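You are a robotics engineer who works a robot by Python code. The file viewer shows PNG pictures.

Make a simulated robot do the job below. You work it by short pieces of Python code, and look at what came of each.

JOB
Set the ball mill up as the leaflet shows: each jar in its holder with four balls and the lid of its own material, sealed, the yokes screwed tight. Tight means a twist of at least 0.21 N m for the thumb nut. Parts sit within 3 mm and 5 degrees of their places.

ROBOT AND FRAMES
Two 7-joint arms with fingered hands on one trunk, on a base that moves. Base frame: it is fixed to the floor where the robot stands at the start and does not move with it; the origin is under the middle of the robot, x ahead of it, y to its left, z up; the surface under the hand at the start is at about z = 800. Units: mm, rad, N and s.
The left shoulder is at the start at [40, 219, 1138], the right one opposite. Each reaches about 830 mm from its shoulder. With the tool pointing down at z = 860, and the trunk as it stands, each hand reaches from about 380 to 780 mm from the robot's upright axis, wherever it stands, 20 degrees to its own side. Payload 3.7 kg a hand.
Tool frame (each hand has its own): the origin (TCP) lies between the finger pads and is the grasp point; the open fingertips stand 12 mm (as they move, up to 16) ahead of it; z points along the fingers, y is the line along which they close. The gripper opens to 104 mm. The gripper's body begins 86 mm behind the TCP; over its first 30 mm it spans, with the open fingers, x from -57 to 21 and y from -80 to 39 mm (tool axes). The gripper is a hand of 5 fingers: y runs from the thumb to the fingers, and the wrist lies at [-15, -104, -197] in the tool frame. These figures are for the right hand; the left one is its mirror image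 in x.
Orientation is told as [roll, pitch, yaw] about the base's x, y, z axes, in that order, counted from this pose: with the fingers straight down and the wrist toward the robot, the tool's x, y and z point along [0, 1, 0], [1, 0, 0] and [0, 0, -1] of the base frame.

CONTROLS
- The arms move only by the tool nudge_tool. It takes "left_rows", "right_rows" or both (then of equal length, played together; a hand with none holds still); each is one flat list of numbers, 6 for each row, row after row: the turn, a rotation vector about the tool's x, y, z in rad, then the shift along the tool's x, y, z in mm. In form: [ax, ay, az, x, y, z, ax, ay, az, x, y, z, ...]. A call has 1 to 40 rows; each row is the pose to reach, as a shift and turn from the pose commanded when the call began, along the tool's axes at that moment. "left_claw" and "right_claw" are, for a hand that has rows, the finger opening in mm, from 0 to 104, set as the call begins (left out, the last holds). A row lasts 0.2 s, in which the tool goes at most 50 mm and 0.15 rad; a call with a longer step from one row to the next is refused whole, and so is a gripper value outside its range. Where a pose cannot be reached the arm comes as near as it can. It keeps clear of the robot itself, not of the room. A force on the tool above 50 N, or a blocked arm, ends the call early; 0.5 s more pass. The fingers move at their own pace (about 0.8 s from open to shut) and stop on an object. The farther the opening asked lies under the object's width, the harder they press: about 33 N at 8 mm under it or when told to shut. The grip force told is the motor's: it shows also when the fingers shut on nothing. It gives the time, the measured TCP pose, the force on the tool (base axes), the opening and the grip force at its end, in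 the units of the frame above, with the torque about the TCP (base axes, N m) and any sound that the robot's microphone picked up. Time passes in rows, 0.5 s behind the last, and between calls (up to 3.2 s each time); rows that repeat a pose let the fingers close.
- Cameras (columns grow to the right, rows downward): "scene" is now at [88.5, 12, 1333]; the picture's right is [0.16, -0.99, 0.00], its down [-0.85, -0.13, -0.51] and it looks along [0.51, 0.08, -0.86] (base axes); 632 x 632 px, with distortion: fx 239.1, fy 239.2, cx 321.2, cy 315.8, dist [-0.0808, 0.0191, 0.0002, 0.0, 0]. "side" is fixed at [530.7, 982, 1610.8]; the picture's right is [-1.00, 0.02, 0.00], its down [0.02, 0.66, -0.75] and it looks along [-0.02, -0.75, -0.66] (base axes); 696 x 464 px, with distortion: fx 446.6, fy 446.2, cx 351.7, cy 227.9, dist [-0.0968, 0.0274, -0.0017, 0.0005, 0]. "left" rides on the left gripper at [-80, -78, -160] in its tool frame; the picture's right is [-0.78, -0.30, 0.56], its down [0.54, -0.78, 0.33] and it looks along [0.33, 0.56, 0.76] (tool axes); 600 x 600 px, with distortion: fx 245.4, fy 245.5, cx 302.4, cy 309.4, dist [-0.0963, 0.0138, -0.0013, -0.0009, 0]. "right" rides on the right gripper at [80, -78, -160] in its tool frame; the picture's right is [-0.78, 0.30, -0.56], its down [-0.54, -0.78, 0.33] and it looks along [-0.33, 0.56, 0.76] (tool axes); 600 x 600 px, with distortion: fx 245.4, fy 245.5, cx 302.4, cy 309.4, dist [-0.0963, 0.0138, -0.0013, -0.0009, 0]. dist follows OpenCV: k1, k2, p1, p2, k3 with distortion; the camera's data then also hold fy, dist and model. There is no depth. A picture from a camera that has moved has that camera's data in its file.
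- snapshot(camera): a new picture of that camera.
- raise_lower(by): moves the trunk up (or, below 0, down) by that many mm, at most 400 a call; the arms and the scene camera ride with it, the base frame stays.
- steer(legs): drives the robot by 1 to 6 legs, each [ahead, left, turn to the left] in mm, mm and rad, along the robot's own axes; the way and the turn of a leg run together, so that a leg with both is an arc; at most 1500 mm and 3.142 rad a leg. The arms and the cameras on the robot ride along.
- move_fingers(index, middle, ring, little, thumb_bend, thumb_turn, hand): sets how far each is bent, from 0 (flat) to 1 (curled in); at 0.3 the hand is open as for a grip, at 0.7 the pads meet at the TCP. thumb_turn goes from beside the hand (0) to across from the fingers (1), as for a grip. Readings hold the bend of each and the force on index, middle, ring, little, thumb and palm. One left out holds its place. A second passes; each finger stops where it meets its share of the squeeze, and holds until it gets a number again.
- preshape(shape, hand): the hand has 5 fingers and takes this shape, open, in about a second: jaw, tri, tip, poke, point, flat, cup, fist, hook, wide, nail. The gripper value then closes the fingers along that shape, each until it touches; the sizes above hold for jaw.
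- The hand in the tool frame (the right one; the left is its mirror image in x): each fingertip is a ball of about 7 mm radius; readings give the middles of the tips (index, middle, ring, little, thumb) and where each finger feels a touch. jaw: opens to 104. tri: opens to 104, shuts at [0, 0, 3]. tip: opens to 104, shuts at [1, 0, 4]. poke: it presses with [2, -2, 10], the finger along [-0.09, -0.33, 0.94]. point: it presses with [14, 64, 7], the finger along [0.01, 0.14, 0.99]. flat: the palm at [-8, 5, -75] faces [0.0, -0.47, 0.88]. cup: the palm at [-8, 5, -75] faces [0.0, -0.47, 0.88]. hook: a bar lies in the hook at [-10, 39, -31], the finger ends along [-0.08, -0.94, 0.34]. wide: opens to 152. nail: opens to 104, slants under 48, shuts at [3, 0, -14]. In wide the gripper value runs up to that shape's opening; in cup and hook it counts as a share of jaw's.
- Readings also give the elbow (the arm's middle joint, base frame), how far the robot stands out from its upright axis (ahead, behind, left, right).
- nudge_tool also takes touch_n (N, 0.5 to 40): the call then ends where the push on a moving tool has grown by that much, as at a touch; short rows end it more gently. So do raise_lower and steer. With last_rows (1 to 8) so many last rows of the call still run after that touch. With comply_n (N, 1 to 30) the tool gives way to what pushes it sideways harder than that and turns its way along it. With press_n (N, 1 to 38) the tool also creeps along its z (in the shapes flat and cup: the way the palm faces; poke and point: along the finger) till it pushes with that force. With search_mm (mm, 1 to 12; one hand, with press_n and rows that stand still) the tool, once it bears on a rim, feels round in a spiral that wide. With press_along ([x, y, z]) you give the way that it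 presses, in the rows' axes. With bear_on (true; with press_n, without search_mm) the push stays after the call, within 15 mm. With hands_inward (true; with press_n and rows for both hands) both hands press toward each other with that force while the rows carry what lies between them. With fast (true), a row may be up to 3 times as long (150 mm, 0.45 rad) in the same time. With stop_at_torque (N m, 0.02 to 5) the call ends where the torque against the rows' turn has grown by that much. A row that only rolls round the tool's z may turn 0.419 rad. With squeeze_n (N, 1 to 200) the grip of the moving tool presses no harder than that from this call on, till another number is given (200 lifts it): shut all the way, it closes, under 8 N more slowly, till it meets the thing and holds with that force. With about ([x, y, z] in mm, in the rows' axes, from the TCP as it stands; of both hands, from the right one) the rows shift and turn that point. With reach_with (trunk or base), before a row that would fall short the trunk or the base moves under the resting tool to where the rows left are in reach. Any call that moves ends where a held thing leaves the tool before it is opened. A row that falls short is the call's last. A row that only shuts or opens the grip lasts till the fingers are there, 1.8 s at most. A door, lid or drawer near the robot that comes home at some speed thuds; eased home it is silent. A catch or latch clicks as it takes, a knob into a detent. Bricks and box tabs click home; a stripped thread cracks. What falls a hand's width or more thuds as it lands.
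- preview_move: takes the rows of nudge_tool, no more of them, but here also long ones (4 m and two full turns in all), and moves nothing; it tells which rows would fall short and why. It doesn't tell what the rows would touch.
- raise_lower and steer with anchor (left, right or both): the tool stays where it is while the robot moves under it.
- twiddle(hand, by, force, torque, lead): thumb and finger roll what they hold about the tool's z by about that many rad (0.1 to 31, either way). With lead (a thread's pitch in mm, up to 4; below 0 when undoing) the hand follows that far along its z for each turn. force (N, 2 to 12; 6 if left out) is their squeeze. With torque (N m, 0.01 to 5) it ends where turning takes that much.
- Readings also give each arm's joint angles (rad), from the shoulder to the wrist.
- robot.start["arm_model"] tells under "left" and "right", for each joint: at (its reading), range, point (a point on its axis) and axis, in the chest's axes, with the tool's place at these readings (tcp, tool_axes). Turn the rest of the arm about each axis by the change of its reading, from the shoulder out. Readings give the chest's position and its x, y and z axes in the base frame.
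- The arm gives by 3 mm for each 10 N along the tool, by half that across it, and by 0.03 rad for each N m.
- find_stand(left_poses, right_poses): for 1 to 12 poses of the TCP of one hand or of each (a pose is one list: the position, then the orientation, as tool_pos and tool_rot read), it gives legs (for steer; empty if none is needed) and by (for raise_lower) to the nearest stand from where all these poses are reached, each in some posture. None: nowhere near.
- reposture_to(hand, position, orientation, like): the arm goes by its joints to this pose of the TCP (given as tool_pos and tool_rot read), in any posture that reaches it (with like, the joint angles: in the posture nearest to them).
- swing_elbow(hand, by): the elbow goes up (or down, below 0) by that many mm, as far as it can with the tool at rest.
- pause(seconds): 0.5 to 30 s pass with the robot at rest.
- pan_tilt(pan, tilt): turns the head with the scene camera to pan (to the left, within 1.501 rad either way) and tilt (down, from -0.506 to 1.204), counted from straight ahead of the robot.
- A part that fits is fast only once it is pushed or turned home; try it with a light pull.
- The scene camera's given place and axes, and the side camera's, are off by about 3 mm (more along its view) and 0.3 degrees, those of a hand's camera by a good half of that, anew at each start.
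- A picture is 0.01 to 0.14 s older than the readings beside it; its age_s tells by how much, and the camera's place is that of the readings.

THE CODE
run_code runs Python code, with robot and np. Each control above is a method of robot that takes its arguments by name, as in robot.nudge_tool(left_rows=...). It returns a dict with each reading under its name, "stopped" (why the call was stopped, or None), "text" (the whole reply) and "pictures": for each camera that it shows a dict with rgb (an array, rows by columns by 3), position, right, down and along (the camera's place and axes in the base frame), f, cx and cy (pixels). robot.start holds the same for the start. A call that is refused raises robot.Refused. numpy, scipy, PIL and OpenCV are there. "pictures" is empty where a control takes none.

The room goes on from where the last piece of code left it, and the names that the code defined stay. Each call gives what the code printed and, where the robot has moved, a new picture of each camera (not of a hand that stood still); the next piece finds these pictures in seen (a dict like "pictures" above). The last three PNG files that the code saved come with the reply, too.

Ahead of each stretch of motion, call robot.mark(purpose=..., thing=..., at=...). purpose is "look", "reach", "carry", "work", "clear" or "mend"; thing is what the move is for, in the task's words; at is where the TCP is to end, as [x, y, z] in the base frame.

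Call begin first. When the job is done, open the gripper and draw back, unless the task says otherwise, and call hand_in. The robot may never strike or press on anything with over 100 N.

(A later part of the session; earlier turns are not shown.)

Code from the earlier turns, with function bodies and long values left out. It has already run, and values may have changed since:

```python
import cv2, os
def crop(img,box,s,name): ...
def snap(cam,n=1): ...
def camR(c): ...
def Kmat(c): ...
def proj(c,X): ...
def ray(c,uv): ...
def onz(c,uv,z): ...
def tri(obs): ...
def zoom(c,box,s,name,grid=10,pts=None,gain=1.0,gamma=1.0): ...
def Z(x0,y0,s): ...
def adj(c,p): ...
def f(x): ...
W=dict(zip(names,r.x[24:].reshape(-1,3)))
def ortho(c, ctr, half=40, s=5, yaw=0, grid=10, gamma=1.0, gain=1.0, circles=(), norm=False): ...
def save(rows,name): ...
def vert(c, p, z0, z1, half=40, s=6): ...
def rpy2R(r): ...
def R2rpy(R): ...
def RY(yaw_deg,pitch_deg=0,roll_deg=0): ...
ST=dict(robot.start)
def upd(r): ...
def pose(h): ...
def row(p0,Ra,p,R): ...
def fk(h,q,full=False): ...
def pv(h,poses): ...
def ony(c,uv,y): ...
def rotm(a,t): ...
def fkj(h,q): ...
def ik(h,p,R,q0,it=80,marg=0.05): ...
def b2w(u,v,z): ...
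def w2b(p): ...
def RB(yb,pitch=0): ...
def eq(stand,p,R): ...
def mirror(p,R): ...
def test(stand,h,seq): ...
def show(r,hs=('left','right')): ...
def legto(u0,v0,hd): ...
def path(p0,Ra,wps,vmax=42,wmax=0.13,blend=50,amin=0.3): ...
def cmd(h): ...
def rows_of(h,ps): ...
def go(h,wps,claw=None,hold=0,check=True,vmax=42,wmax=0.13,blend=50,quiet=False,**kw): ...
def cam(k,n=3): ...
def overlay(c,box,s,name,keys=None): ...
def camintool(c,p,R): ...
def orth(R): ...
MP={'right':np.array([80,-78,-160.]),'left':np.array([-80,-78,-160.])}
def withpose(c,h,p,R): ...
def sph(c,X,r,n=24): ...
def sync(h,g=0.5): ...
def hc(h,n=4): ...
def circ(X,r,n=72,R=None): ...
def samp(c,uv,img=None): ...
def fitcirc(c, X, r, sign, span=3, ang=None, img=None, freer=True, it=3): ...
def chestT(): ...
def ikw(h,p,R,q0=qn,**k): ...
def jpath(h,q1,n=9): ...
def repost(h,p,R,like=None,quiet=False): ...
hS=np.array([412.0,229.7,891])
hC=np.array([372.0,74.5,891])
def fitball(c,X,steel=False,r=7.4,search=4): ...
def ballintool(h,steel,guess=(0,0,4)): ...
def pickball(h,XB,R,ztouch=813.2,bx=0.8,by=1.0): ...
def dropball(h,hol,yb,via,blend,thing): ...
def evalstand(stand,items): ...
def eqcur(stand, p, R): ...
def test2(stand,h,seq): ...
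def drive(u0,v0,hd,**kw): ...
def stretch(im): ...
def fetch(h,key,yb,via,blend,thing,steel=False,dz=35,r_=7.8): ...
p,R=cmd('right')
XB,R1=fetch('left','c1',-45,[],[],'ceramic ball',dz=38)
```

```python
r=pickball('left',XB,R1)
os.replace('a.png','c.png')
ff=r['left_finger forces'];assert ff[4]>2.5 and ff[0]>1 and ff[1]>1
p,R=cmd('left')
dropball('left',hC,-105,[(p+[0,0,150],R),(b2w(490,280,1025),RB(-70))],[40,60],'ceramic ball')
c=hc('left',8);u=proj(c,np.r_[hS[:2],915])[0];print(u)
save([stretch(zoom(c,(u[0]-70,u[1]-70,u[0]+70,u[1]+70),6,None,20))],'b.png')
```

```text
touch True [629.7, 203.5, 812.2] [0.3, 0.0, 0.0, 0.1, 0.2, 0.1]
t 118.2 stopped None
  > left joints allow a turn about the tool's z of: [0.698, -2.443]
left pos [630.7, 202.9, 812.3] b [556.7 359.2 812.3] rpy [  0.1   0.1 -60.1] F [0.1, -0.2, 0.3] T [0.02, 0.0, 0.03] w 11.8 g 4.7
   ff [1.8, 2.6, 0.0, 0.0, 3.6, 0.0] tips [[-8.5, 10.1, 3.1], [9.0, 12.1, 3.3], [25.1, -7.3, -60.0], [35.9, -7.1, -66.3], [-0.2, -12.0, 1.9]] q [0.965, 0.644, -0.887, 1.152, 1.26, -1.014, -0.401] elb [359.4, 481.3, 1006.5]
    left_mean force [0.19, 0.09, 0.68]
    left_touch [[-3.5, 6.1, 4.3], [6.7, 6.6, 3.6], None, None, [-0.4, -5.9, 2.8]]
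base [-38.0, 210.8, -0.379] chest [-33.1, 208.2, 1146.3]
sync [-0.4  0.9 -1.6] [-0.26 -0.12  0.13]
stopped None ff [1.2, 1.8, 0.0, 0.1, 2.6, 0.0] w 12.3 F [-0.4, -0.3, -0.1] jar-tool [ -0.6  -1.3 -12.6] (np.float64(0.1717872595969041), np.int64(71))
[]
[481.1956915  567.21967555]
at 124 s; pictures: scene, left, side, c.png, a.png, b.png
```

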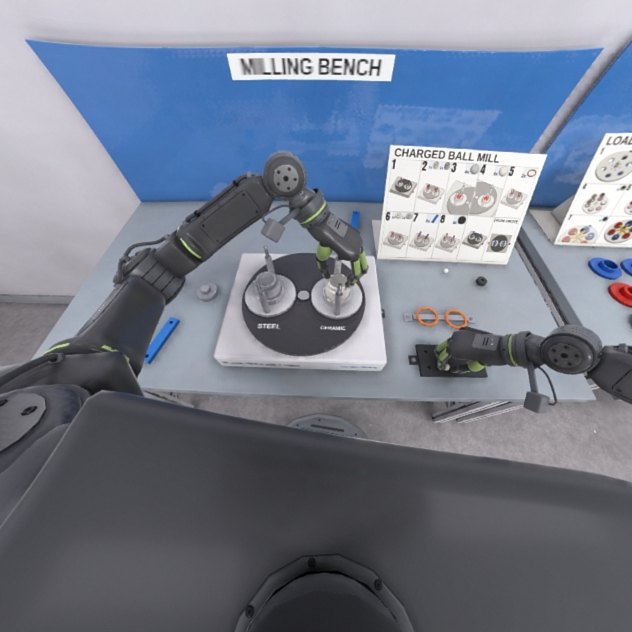

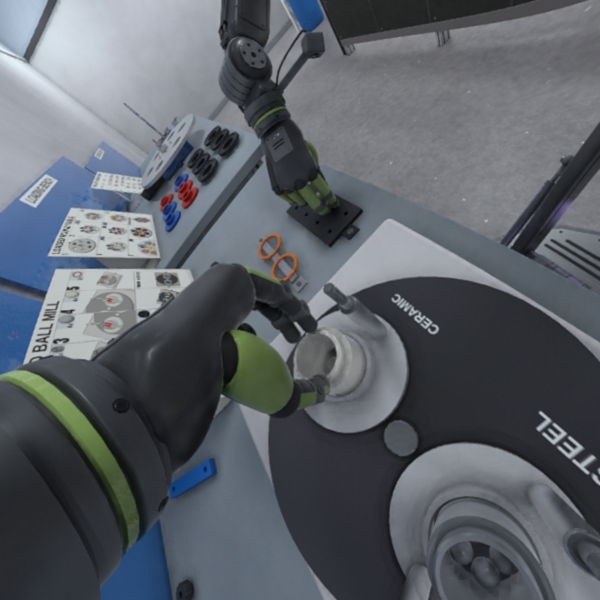

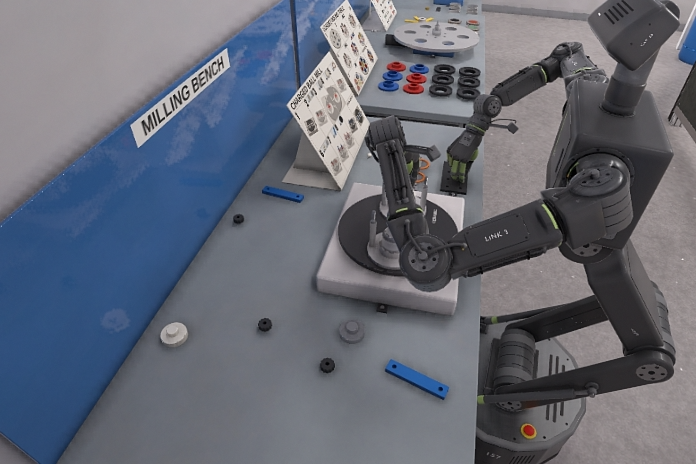

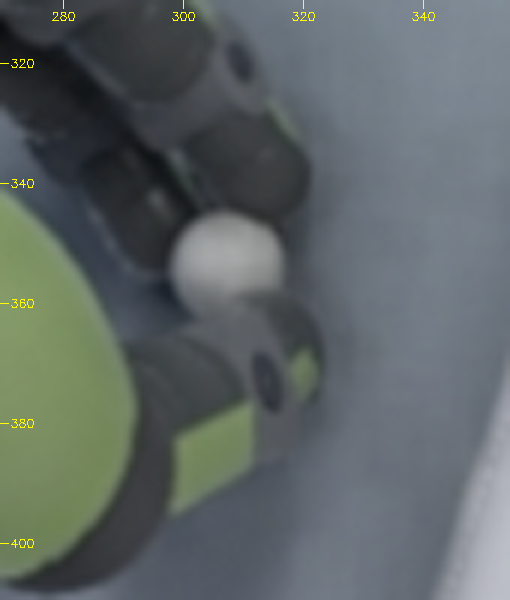

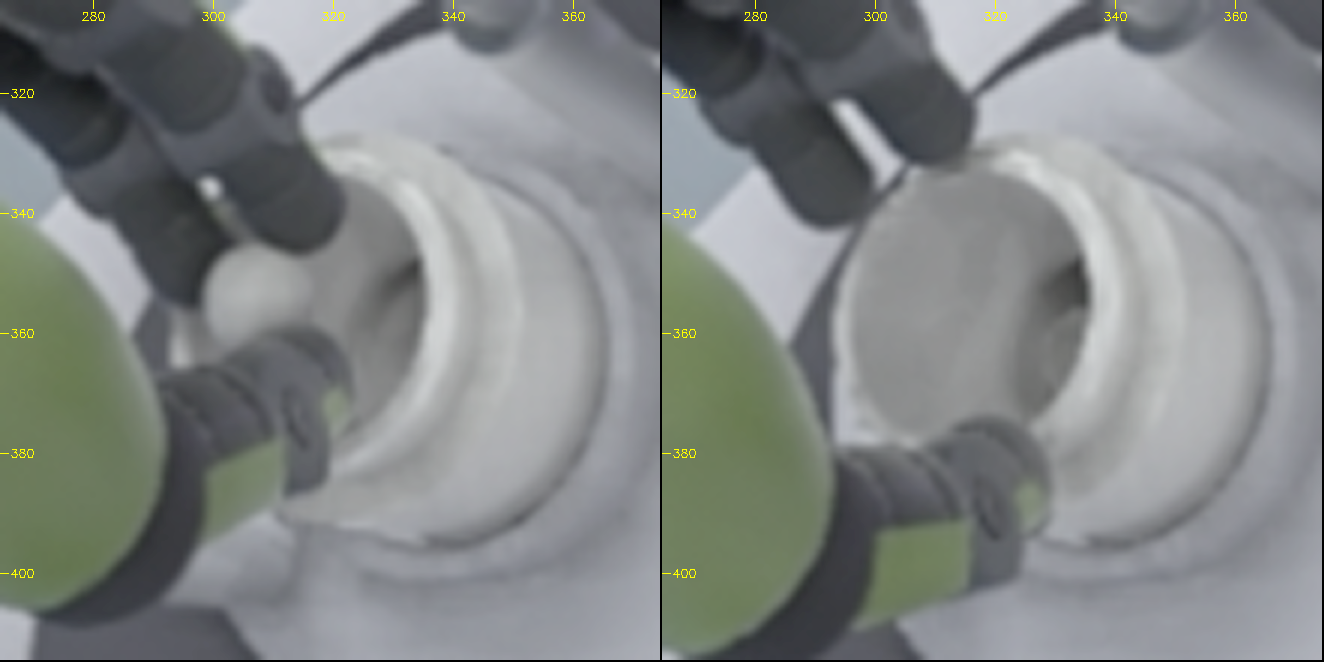

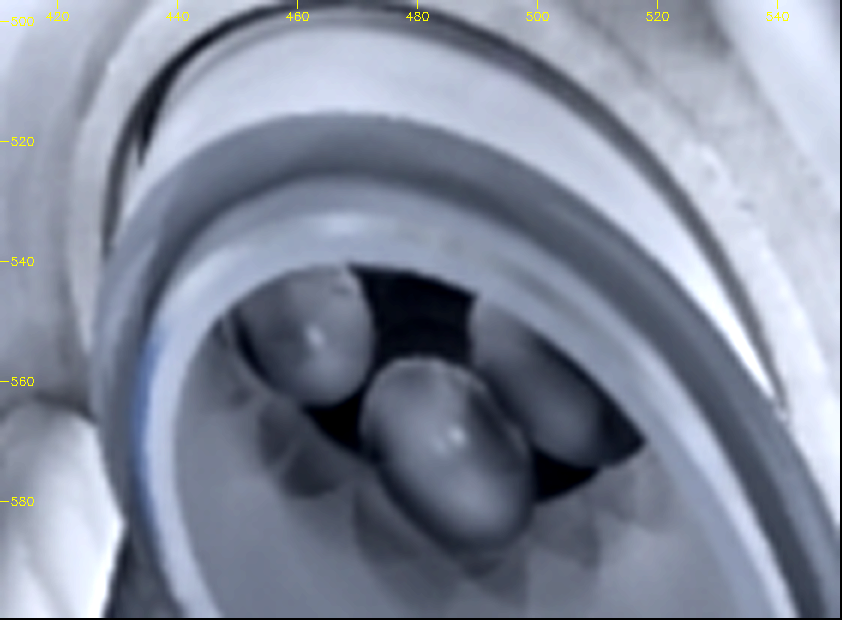

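```python
p,R=cmd('left')
pk=np.r_[W['lidS'][:2],950]
robot.mark(purpose='clear',thing='ceramic ball',at=[float(v) for v in pk])
Rm=RB(-95);pm=np.r_[hS[:2],0]-Rm@MP['left'];pm[2]=1022
r=go('left',[(np.r_[p[:2],1018],R),(pm,Rm)],blend=25,quiet=True)
sync('left');c=hc('left',8)
save([stretch(ortho(c,np.r_[hS[:2],892],28,12,grid=0)),stretch(ortho(c,np.r_[hC[:2],932],36,9,grid=0))],'b.png')
r=go('left',[(b2w(420,430,1022),RB(-75)),(pk,RB(-60))],blend=50)
```

```text
sync [ 2.4 -2.  -0. ] [ 0.23 -0.16 -0.06]
t 129.6 stopped None
  > left joints allow a turn about the tool's z of: [2.443, -3.316]
left pos [511.1, 411.5, 949.6] b [387.2 529.8 949.6] rpy [ -0.3  -0.1 -74.9] F [0.7, 0.4, 0.2] T [0.02, 0.02, 0.04] w 33.1 g 0.1
   ff [0.1, 0.0, 0.1, 0.1, 0.1, 0.0] tips [[-9.1, 24.1, 4.4], [9.2, 24.4, 3.1], [24.8, -6.5, -54.8], [36.4, -7.7, -61.9], [-0.1, -25.3, 3.3]] q [0.677, 1.398, -0.55, 1.705, 1.881, -1.23, -0.738] elb [249.8, 664.4, 1103.7]
base [-38.0, 210.8, -0.378] chest [-34.7, 209.4, 1144.1]
at 130 s; pictures: scene, left, side, b.png
```

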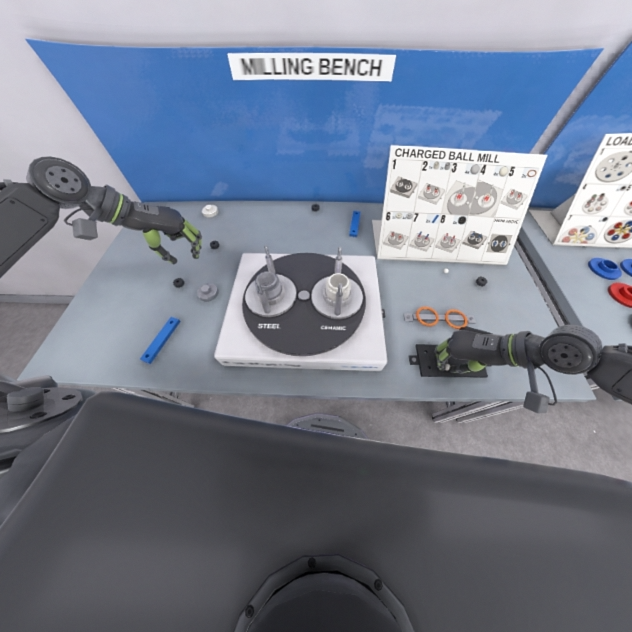

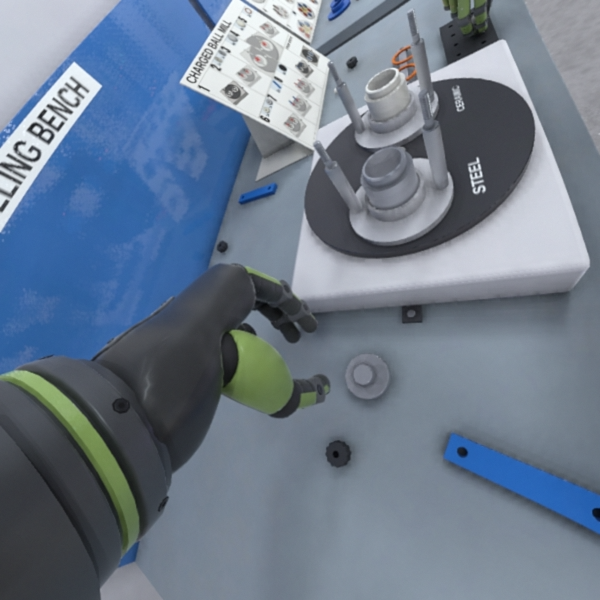

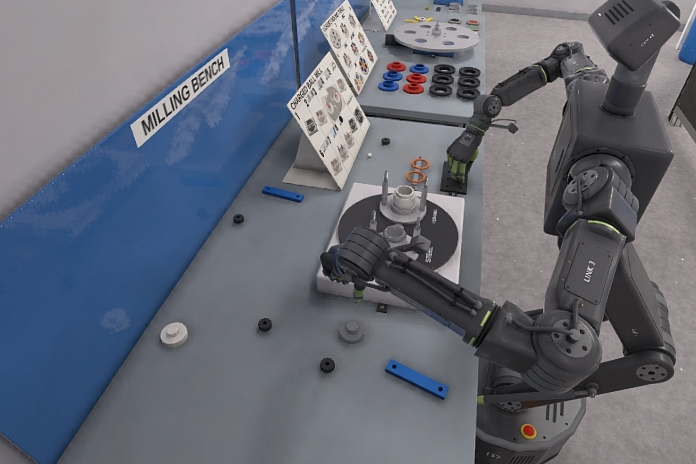

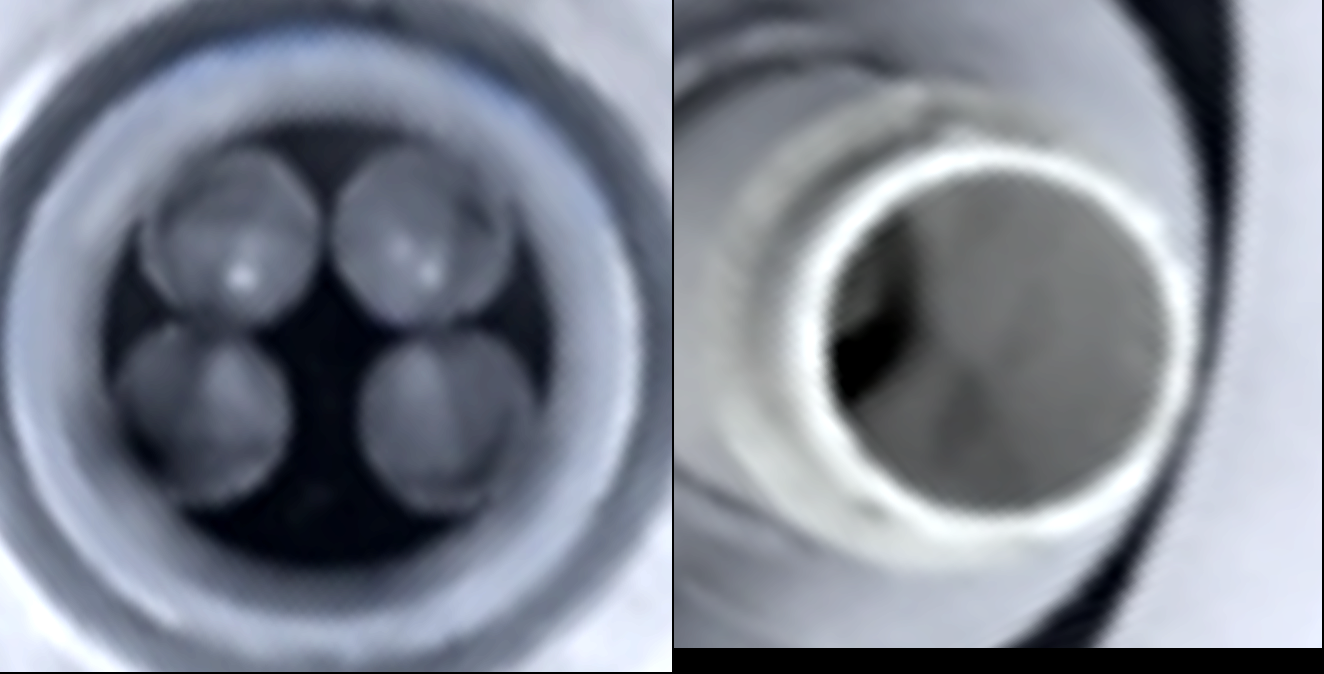

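```python
print(ST['right_finger forces'],ST['right_width'])
assert ST['right_finger forces'][4]>2.5
sync('right');p,R=cmd('right')
dropball('right',hC,105,[(p+[0,0,80],R),(b2w(260,20,1020),RB(85))],[30,70],'ceramic ball')
os.replace('a.png','c.png')
p,R=cmd('right')
XB,R1=fetch('right','c4',60,[(np.r_[p[:2],1020],R),(b2w(260,0,1015),RB(80))],[25,70],'ceramic ball')
r=pickball('right',XB,R1,ztouch=819.5,bx=0.3)
```

```text
[3.6, 3.4, 0.0, 0.1, 5.9, 0.0] 8.3
sync [0.4 1.  0.7] [ 0.02 -0.05 -0.04]
sync [-1.5  0.7  0.9] [ 0.13 -0.23 -0.16]
stopped None ff [2.9, 2.7, 0.1, 0.1, 4.1, 0.0] w 7.0 F [-0.1, -0.7, 0.4] jar-tool [  0.4  -0.8 -14. ] (np.float64(0.14174057521054806), np.int64(71))
[]
sync [1.7 2.5 0.2] [-0.01  0.    0.07]
None ball-map [-0.8  0.3  0. ] 84.51199 w 34.1 q [1.15, 1.587, -1.531, 2.173, 1.833, -0.744, -0.819]
touch True [148.6, -178.8, 820.5] [0.0, 0.0, 0.1, 0.0, 0.0, 0.0]
t 144.2 stopped None
  > right joints allow a turn about the tool's z of: [0.349, -3.142]
right pos [148.7, -179.1, 820.9] b [ 190.  -134.5  820.9] rpy [-0.1 -0.1 45.1] F [-0.2, 1.1, 1.9] T [-0.01, 0.01, 0.0] w 10.7 g 6.8
   ff [2.5, 1.0, 0.0, 0.0, 2.7, 0.0] tips [[9.3, 11.8, 3.7], [-9.3, 12.2, 2.4], [-24.7, -6.0, -64.0], [-35.9, -5.7, -69.2], [0.8, -11.4, 2.2]] q [1.089, 1.56, -1.571, 2.129, 1.826, -0.667, -0.881] elb [-181.0, -308.1, 1140.3]
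    right_mean force [-0.39, 0.55, 1.37]
    right_touch [[4.9, 8.1, 5.2], [-5.0, 8.1, 5.1], None, None, [0.7, -4.5, 3.4]]
base [-38.0, 210.8, -0.379] chest [-34.8, 210.8, 1147.7]
at 144 s; pictures: scene, right, side, c.png, b.png, a.png
```

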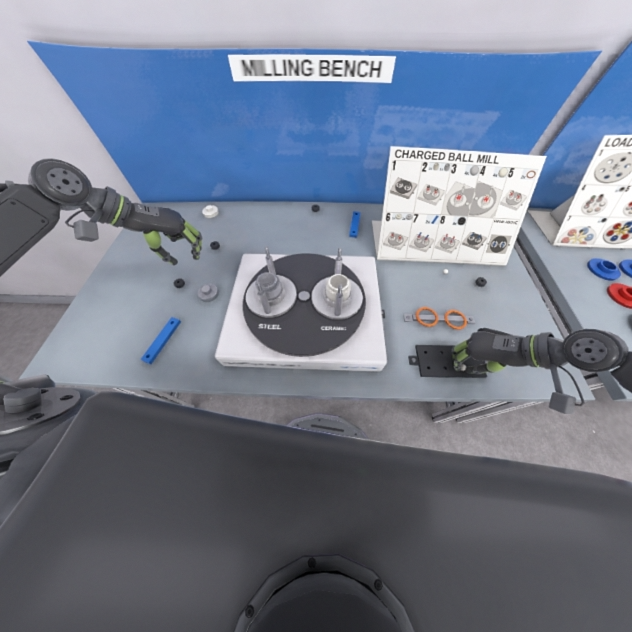

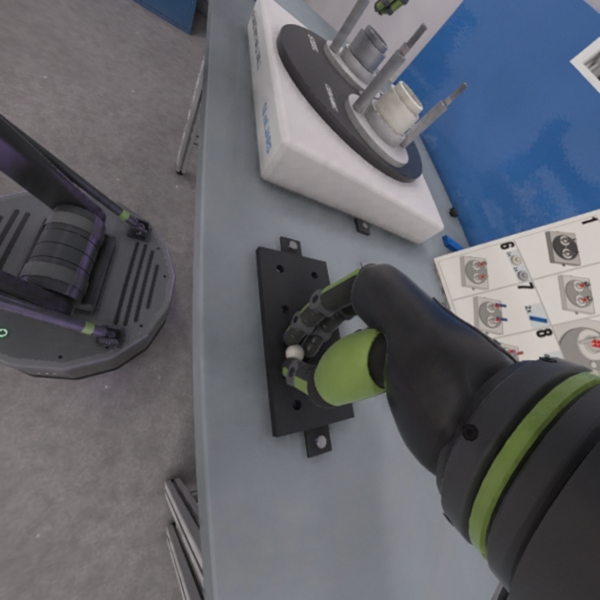

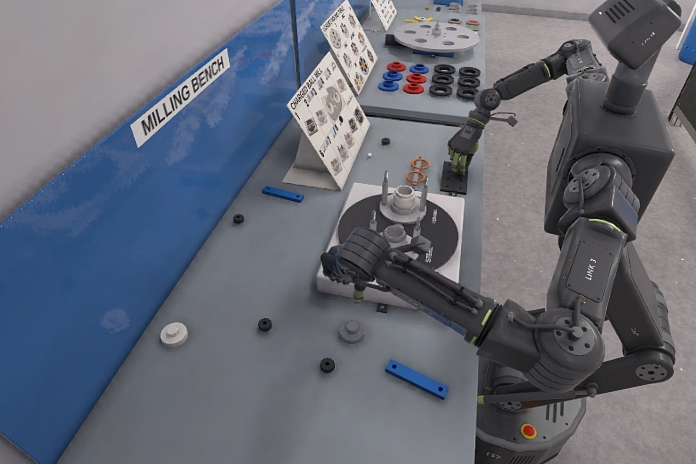

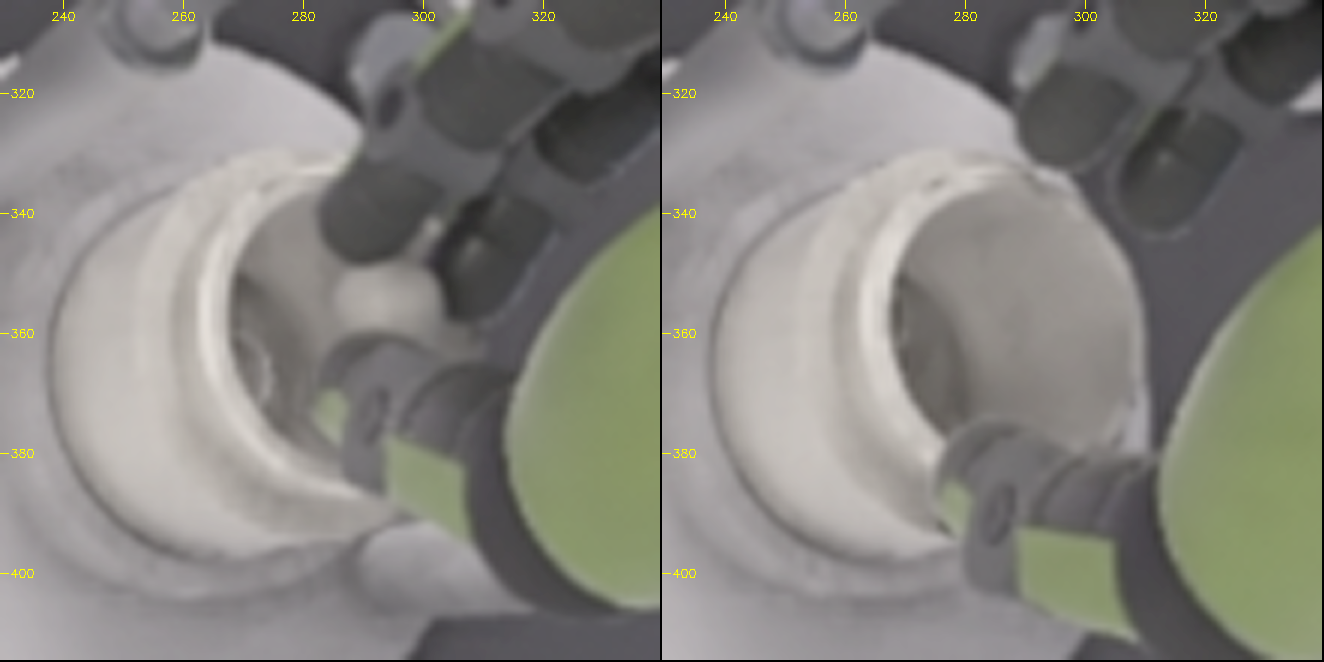

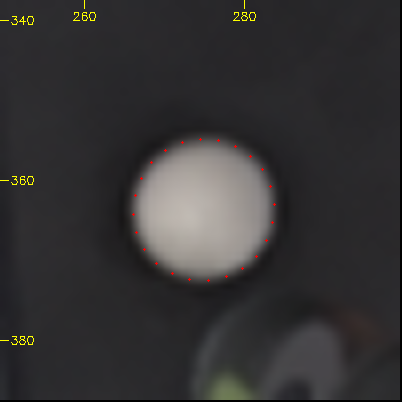

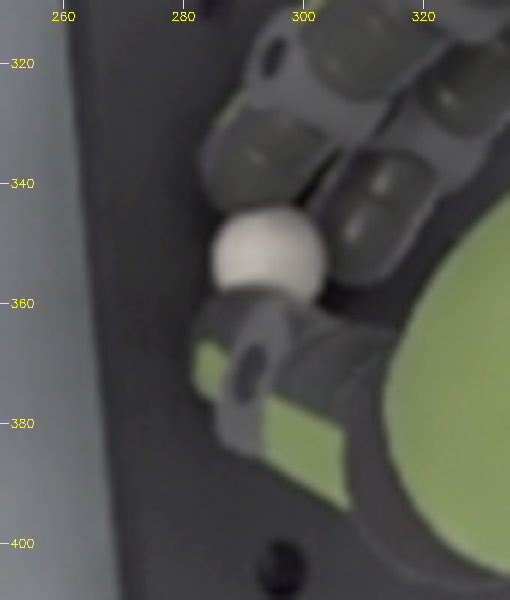

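```python
p,R=cmd('right')
dropball('right',hC,105,[(p+[0,0,80],R),(b2w(260,20,1020),RB(85))],[30,70],'ceramic ball')
os.replace('a.png','c.png')
p,R=cmd('right');W['c2'][2]=809
XB,R1=fetch('right','c2',25,[(np.r_[p[:2],1020],R),(b2w(400,-20,1010),RB(60))],[25,70],'ceramic ball')
r=pickball('right',XB,R1,ztouch=813.3,bx=0.3)
```

```text
sync [ 0.2 -0.8 -0. ] [ 0.09  0.16 -0.01]
stopped None ff [0.0, 0.1, 0.0, 0.1, 0.0, 0.0] w 7.1 F [0.4, 0.0, 0.6] jar-tool [ -1.6   1.  -13.5] (np.float64(0.14991480748348707), np.int64(67))
Traceback (most recent call last):
  File "code47", line 3, in <module>
    dropball('right',hC,105,[(p+[0,0,80],R),(b2w(260,20,1020),RB(85))],[30,70],'ceramic ball')
    ~~~~~~~~^^^^^^^^^^^^^^^^^^^^^^^^^^^^^^^^^^^^^^^^^^^^^^^^^^^^^^^^^^^^^^^^^^^^^^^^^^^^^^^^^^
  File "code33", line 12, in dropball
    save([im1],'a.png');raise RuntimeError('check')
                        ^^^^^^^^^^^^^^^^^^^^^^^^^^^
RuntimeError: check
at 149 s; pictures: scene, right, side, a.png
```

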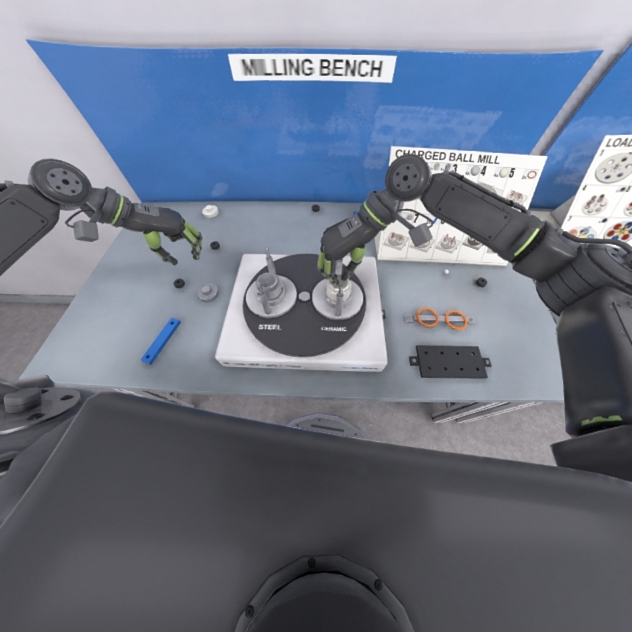

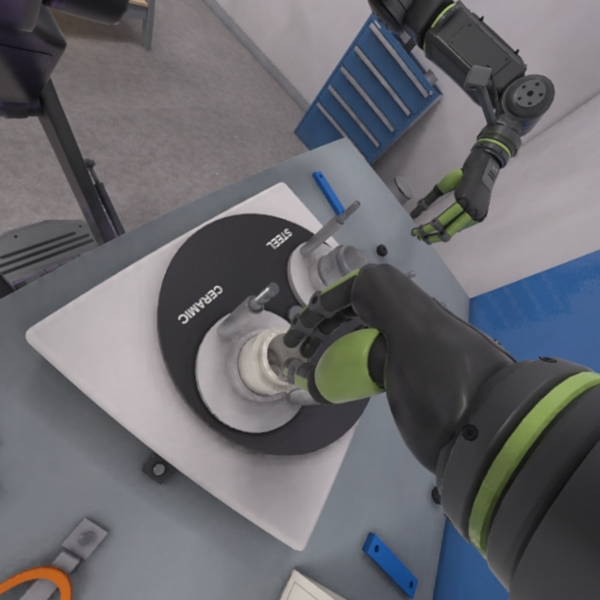

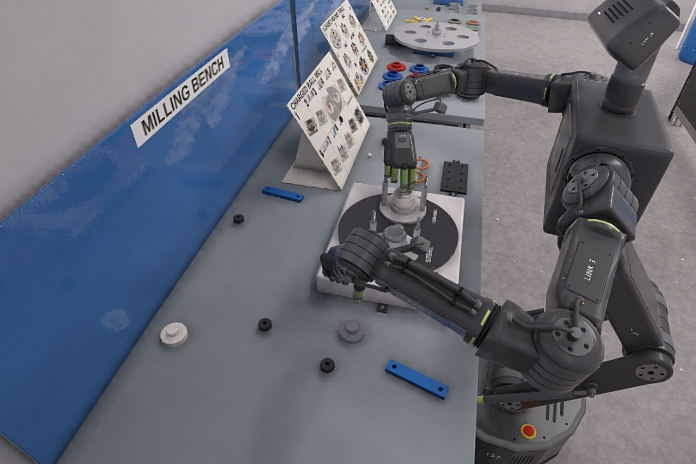

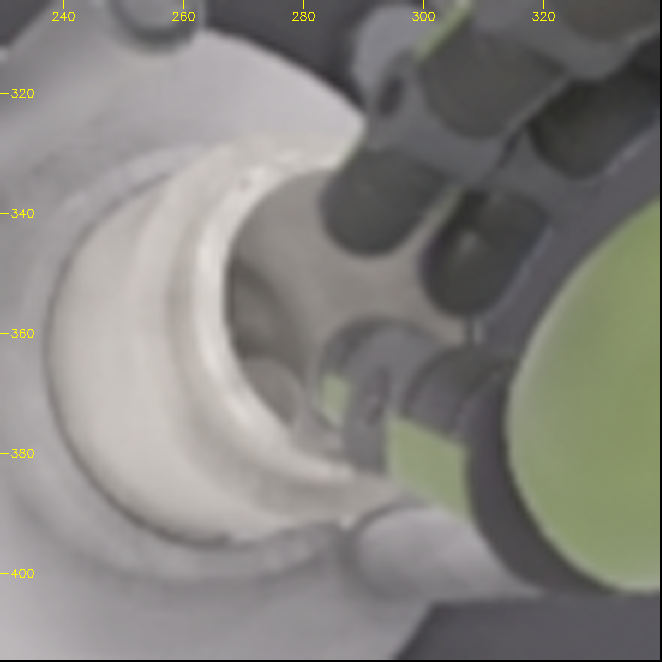

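```python
print(ST['text'])
s=cam('scene',6);sd_=cam('side',6);c=hc('right',6);l=hc('left',6)
zoom(s,(100,190,600,470),3,'a.png',50)
zoom(sd_,(250,110,520,340),5,'b.png',50)
zoom(c,(0,150,460,600),3,'c.png',50)
```

```text
time_s: 148.6
left_tool_pos: [512.1, 412.6, 949.4]
left_tool_rot: [-0.008, -0.003, -1.308]
left_wrist_force: [0.3, 0.6, 0.0]
left_torque: [-0.01, 0.02, 0.0]
left_width: 33.1
left_gripper_force: 0.1
left_shape: tri
left_bend: [0.56, 0.57, 0.95, 0.96, 0.58, 1.0]
left_finger forces: [0.0, 0.1, 0.1, 0.0, 0.0, 0.0]
left_fingertips: [[-9.1, 24.1, 4.4], [9.2, 24.4, 3.1], [24.8, -6.5, -54.8], [36.4, -7.7, -61.9], [-0.1, -25.3, 3.3]]
left_joint angles: [0.702, 1.412, -0.593, 1.712, 1.895, -1.206, -0.745]
left_elbow: [248.1, 668.0, 1112.5]
right_tool_pos: [372.2, 73.1, 945.5]
right_tool_rot: [0.002, -0.001, 1.571]
right_wrist_force: [0.4, 0.0, 0.6]
right_torque: [0.02, -0.02, 0.01]
right_width: 7.1
right_gripper_force: 0.1
right_shape: tri
right_bend: [0.69, 0.69, 1.0, 1.0, 0.67, 1.0]
right_finger forces: [0.0, 0.1, 0.0, 0.1, 0.0, 0.0]
right_fingertips: [[8.8, 8.8, 4.6], [-8.8, 10.3, 2.9], [-25.1, -6.3, -61.6], [-35.3, -6.5, -66.6], [1.0, -7.5, 2.0]]
right_joint angles: [1.422, 0.389, -1.375, 1.539, 1.911, -1.265, -0.869]
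right_elbow: [158.6, -214.0, 1107.2]
right joints allow a turn about the tool's z of: [3.84, -2.269]
trunk travel left (down, up): [-385.0, 86.0]
robot x, y, heading: [-38.0, 210.8, -0.379]
stands out: [540.0, 353.0, 594.0, 389.0]
chest position: [-33.0, 211.1, 1147.9]
chest axes: [[0.9275, -0.3738, -0.0019], [0.3738, 0.9275, -0.0018], [0.0024, 0.0009, 1.0]]
head pan, tilt: [0.157, 1.03]
at 149 s; pictures: a.png, b.png, c.png
```

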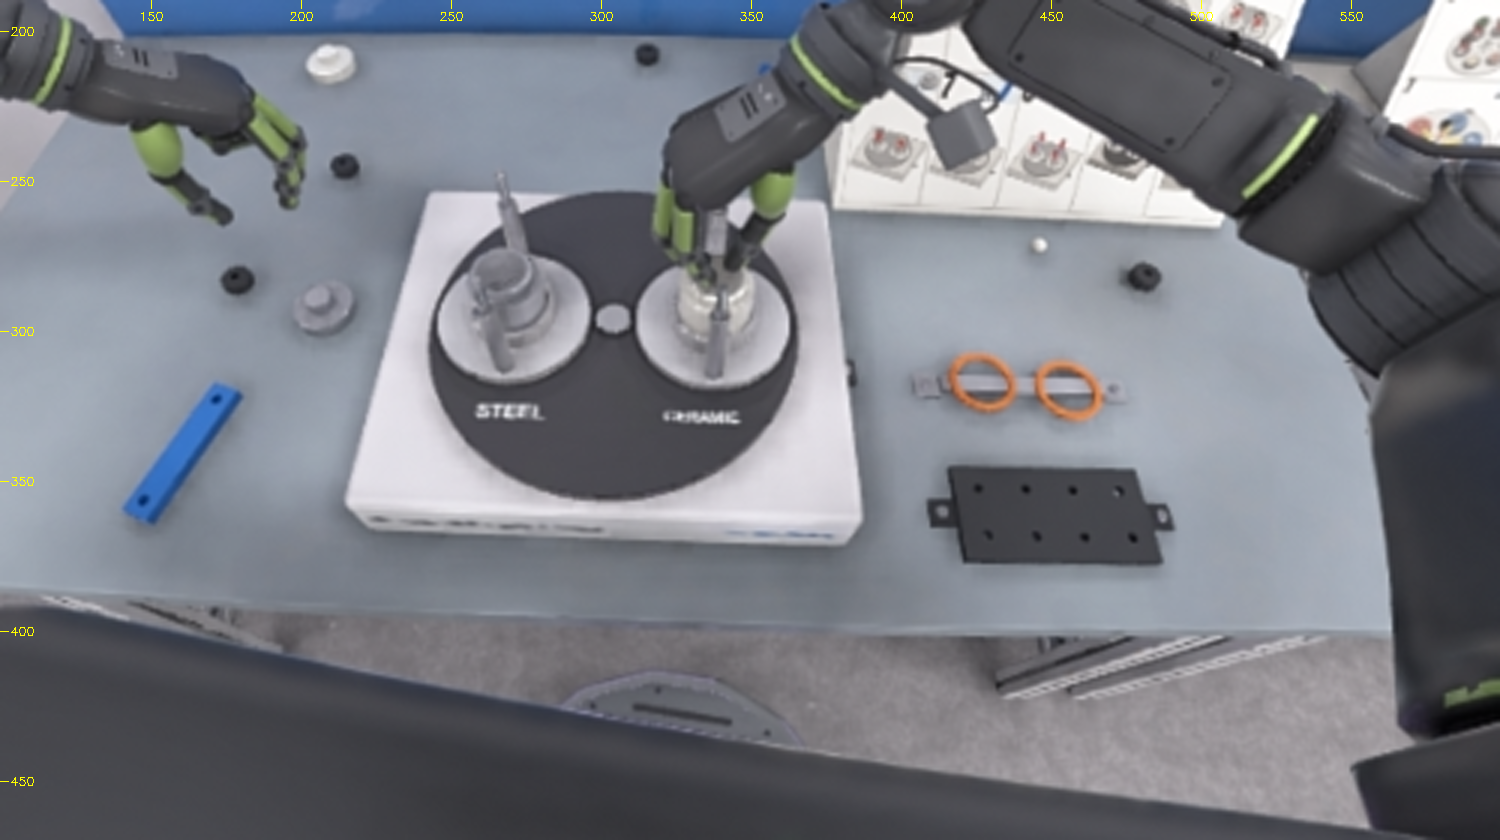

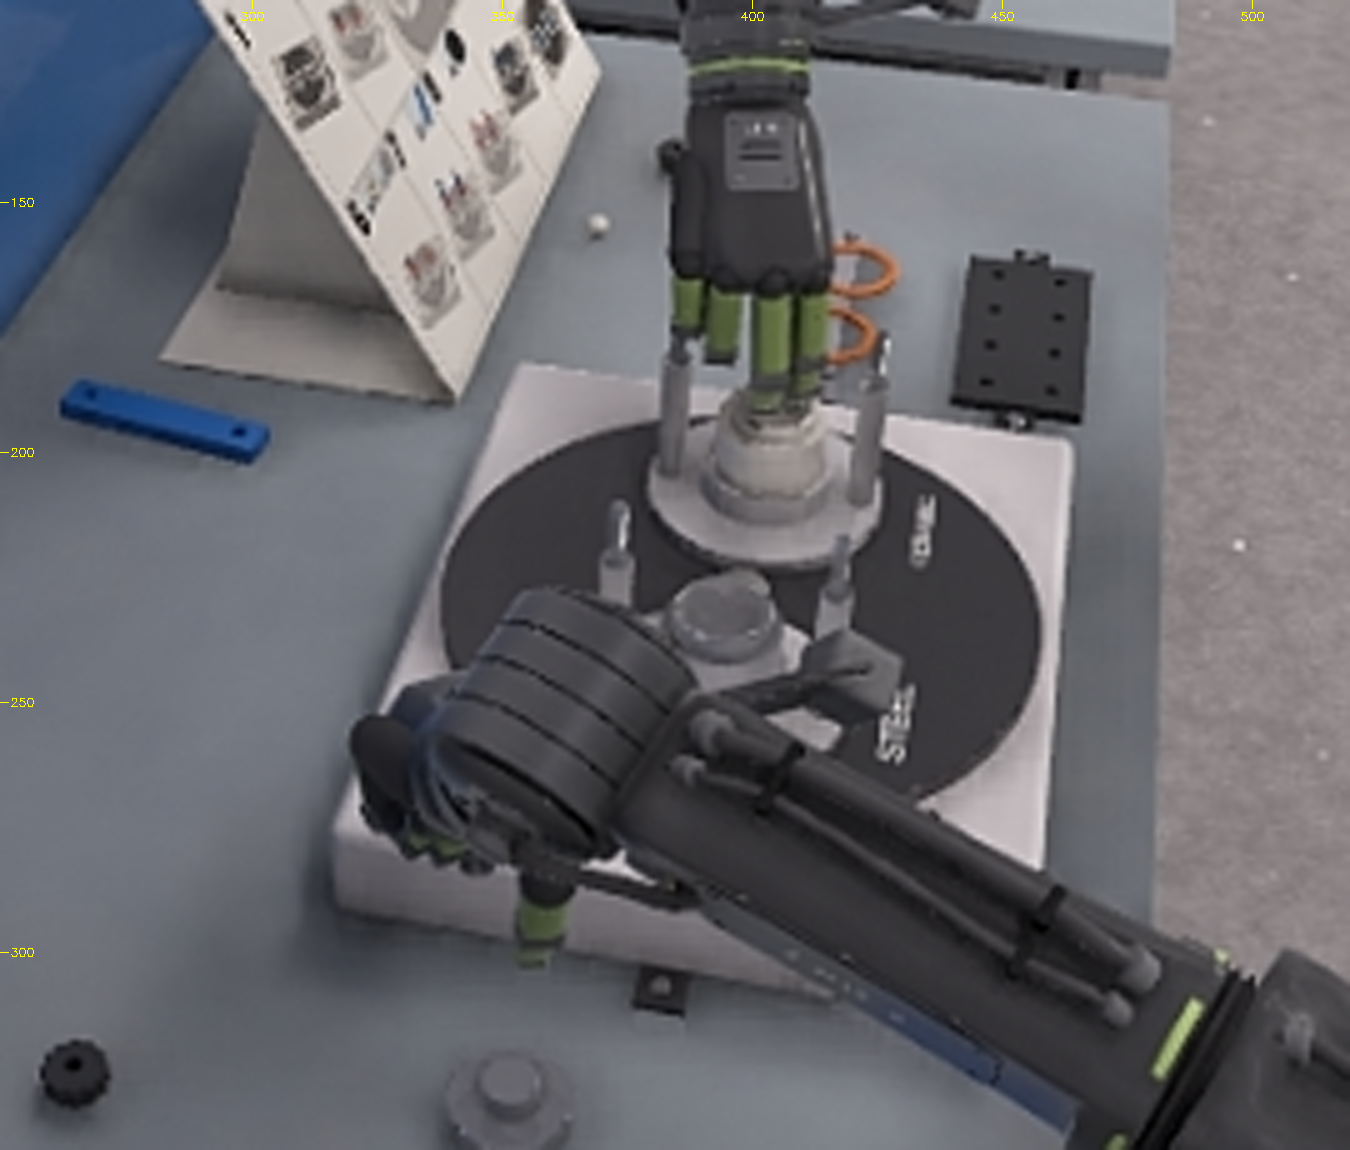

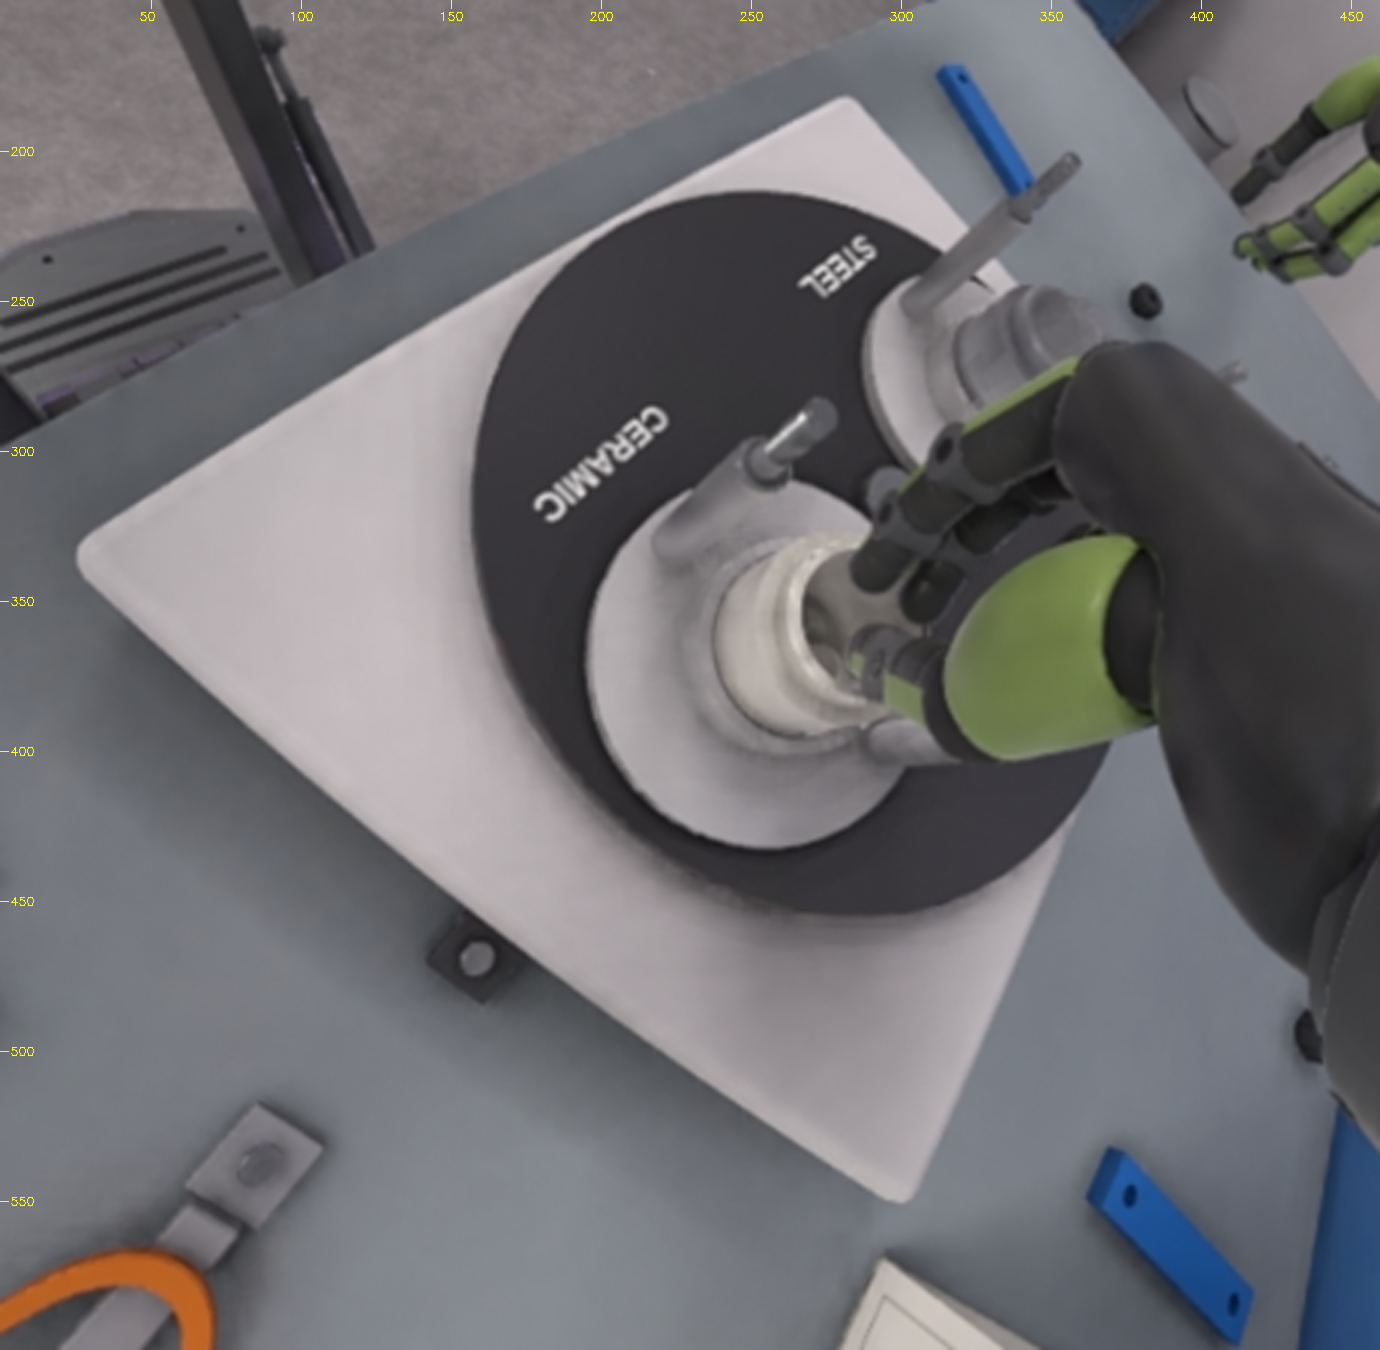

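```python
p,R=cmd('right')
robot.mark(purpose='reach',thing='ceramic ball',at=[float(W['c2'][0]),float(W['c2'][1]),813.])
Rm=RB(30);pm=np.r_[hC[:2],0]-Rm@MP['right'];pm[2]=1015;print(w2b(pm))
r=go('right',[(np.r_[p[:2],1018],R),(pm,Rm)],blend=22,claw=34,quiet=True)
sync('right');c=hc('right',8)
save([stretch(ortho(c,np.r_[hC[:2],892],28,12,grid=0))],'b.png')
```

```text
[ 447.59237001  137.96012653 1015.        ]
sync [-1.2 -0.2 -1.1] [ 0.18  0.16 -0.24]
at 152 s; pictures: scene, right, side, b.png
```

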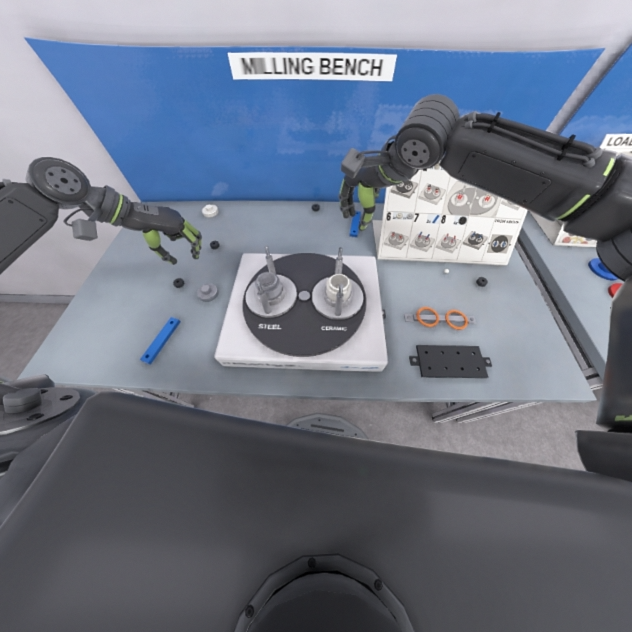

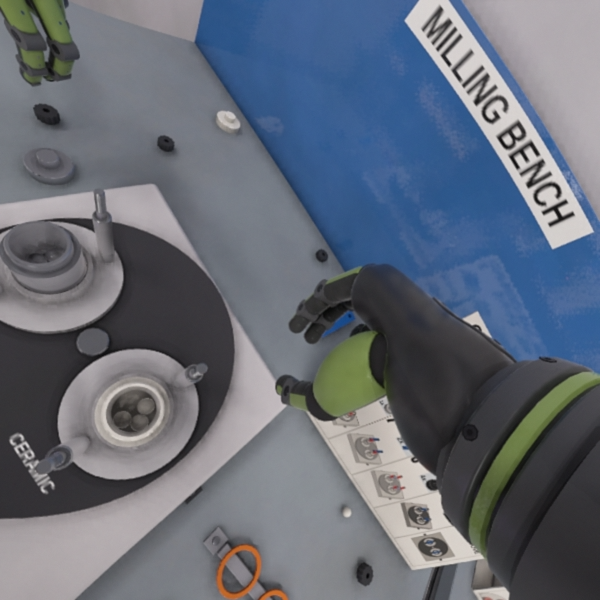

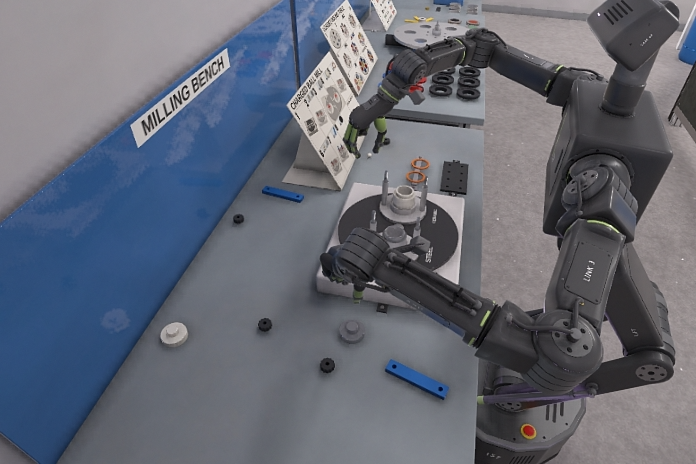

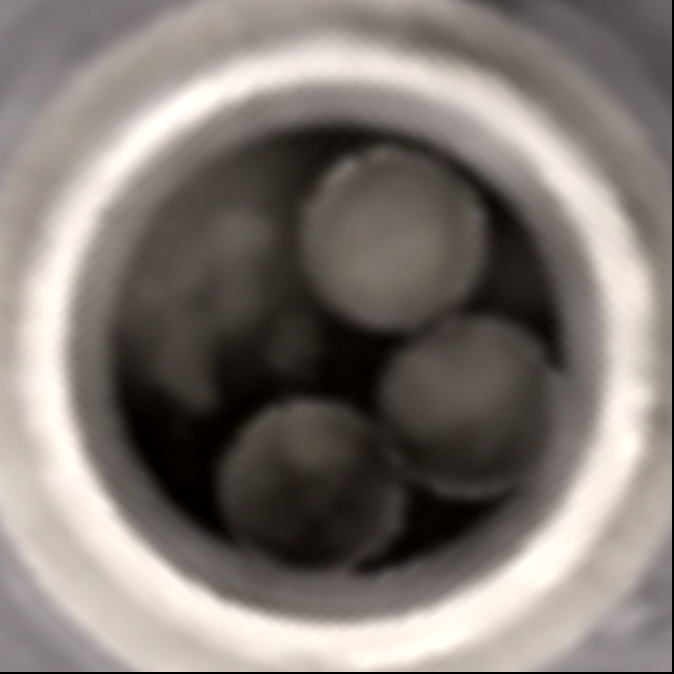

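```python
W['c2'][2]=809
XB,R1=fetch('right','c2',25,[(b2w(460,-60,990),RB(27))],[70],'ceramic ball')
t=XB-R1@np.array([-0.2,0.3,0])
r=go('right',[(np.r_[t[:2],817],R1)],vmax=18,quiet=True)
r=go('right',[(np.r_[t[:2],809],R1)],vmax=2.5,touch_n=3.5)
sync('right');p,R=cmd('right')
r=go('right',[(p-[0,0,0.5],R)],claw=6,hold=3,squeeze_n=6)
c=hc('right');zoom(c,(250,310,335,410),6,'a.png',20,gamma=0.8)
```

```text
sync [ 0.3 -0.4  1. ] [-0.05 -0.17  0.03]
None ball-map [-0.5  1.1  0. ] 46.88827 w 33.6 q [1.328, 0.82, -1.511, 1.169, 1.641, -0.764, -0.293]
t 158.3 stopped stopped in row 6 (right hand): the force on the tool changed by as much as was asked; the commanded pose now lies on the row's line, as far along as the tool got
  > right joints allow a turn about the tool's z of: [2.269, -0.698]
  > stopped in row 6 (right hand): the force on the tool changed by as much as was asked; the commanded pose now lies on the row's line, as far along as the tool got
right pos [438.2, -291.6, 811.6] b [ 498.7 -168.2  811.6] rpy [-0.1 -0.1 10. ] F [0.4, 0.0, 1.2] T [0.0, 0.02, 0.01] w 34.3 g 0.0
   ff [0.0, 0.2, 0.1, 0.0, 0.1, 0.0] tips [[8.9, 24.5, 3.9], [-8.7, 24.0, 3.0], [-23.7, -7.0, -55.9], [-36.2, -8.1, -62.3], [0.1, -24.7, 2.5]] q [1.262, 0.789, -1.497, 1.114, 1.644, -0.717, -0.34] elb [51.2, -288.5, 1077.3]
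base [-38.0, 210.8, -0.379] chest [-32.8, 209.7, 1150.5]
t 159.7 stopped None
  > right joints allow a turn about the tool's z of: [2.269, -0.698]
right pos [435.3, -290.0, 812.3] b [ 495.5 -167.5  812.3] rpy [-0.1 -0.1 10. ] F [-0.7, 0.1, 0.3] T [0.0, 0.0, 0.02] w 12.4 g 5.8
   ff [2.1, 1.4, 0.1, 0.0, 3.8, 0.0] tips [[8.8, 12.7, 4.3], [-9.4, 11.1, 2.5], [-25.1, -7.0, -61.9], [-36.5, -8.5, -68.8], [-0.3, -10.3, 2.6]] q [1.262, 0.792, -1.499, 1.121, 1.642, -0.717, -0.335] elb [49.3, -292.4, 1079.8]
    right_mean force [0.2, -0.07, 0.61]
    right_touch [[5.6, 8.0, 4.0], [-5.0, 7.7, 3.9], None, None, [0.4, -5.3, 2.5]]
base [-38.0, 210.8, -0.379] chest [-32.8, 209.7, 1150.5]
at 160 s; pictures: scene, right, side, b.png, a.png
```

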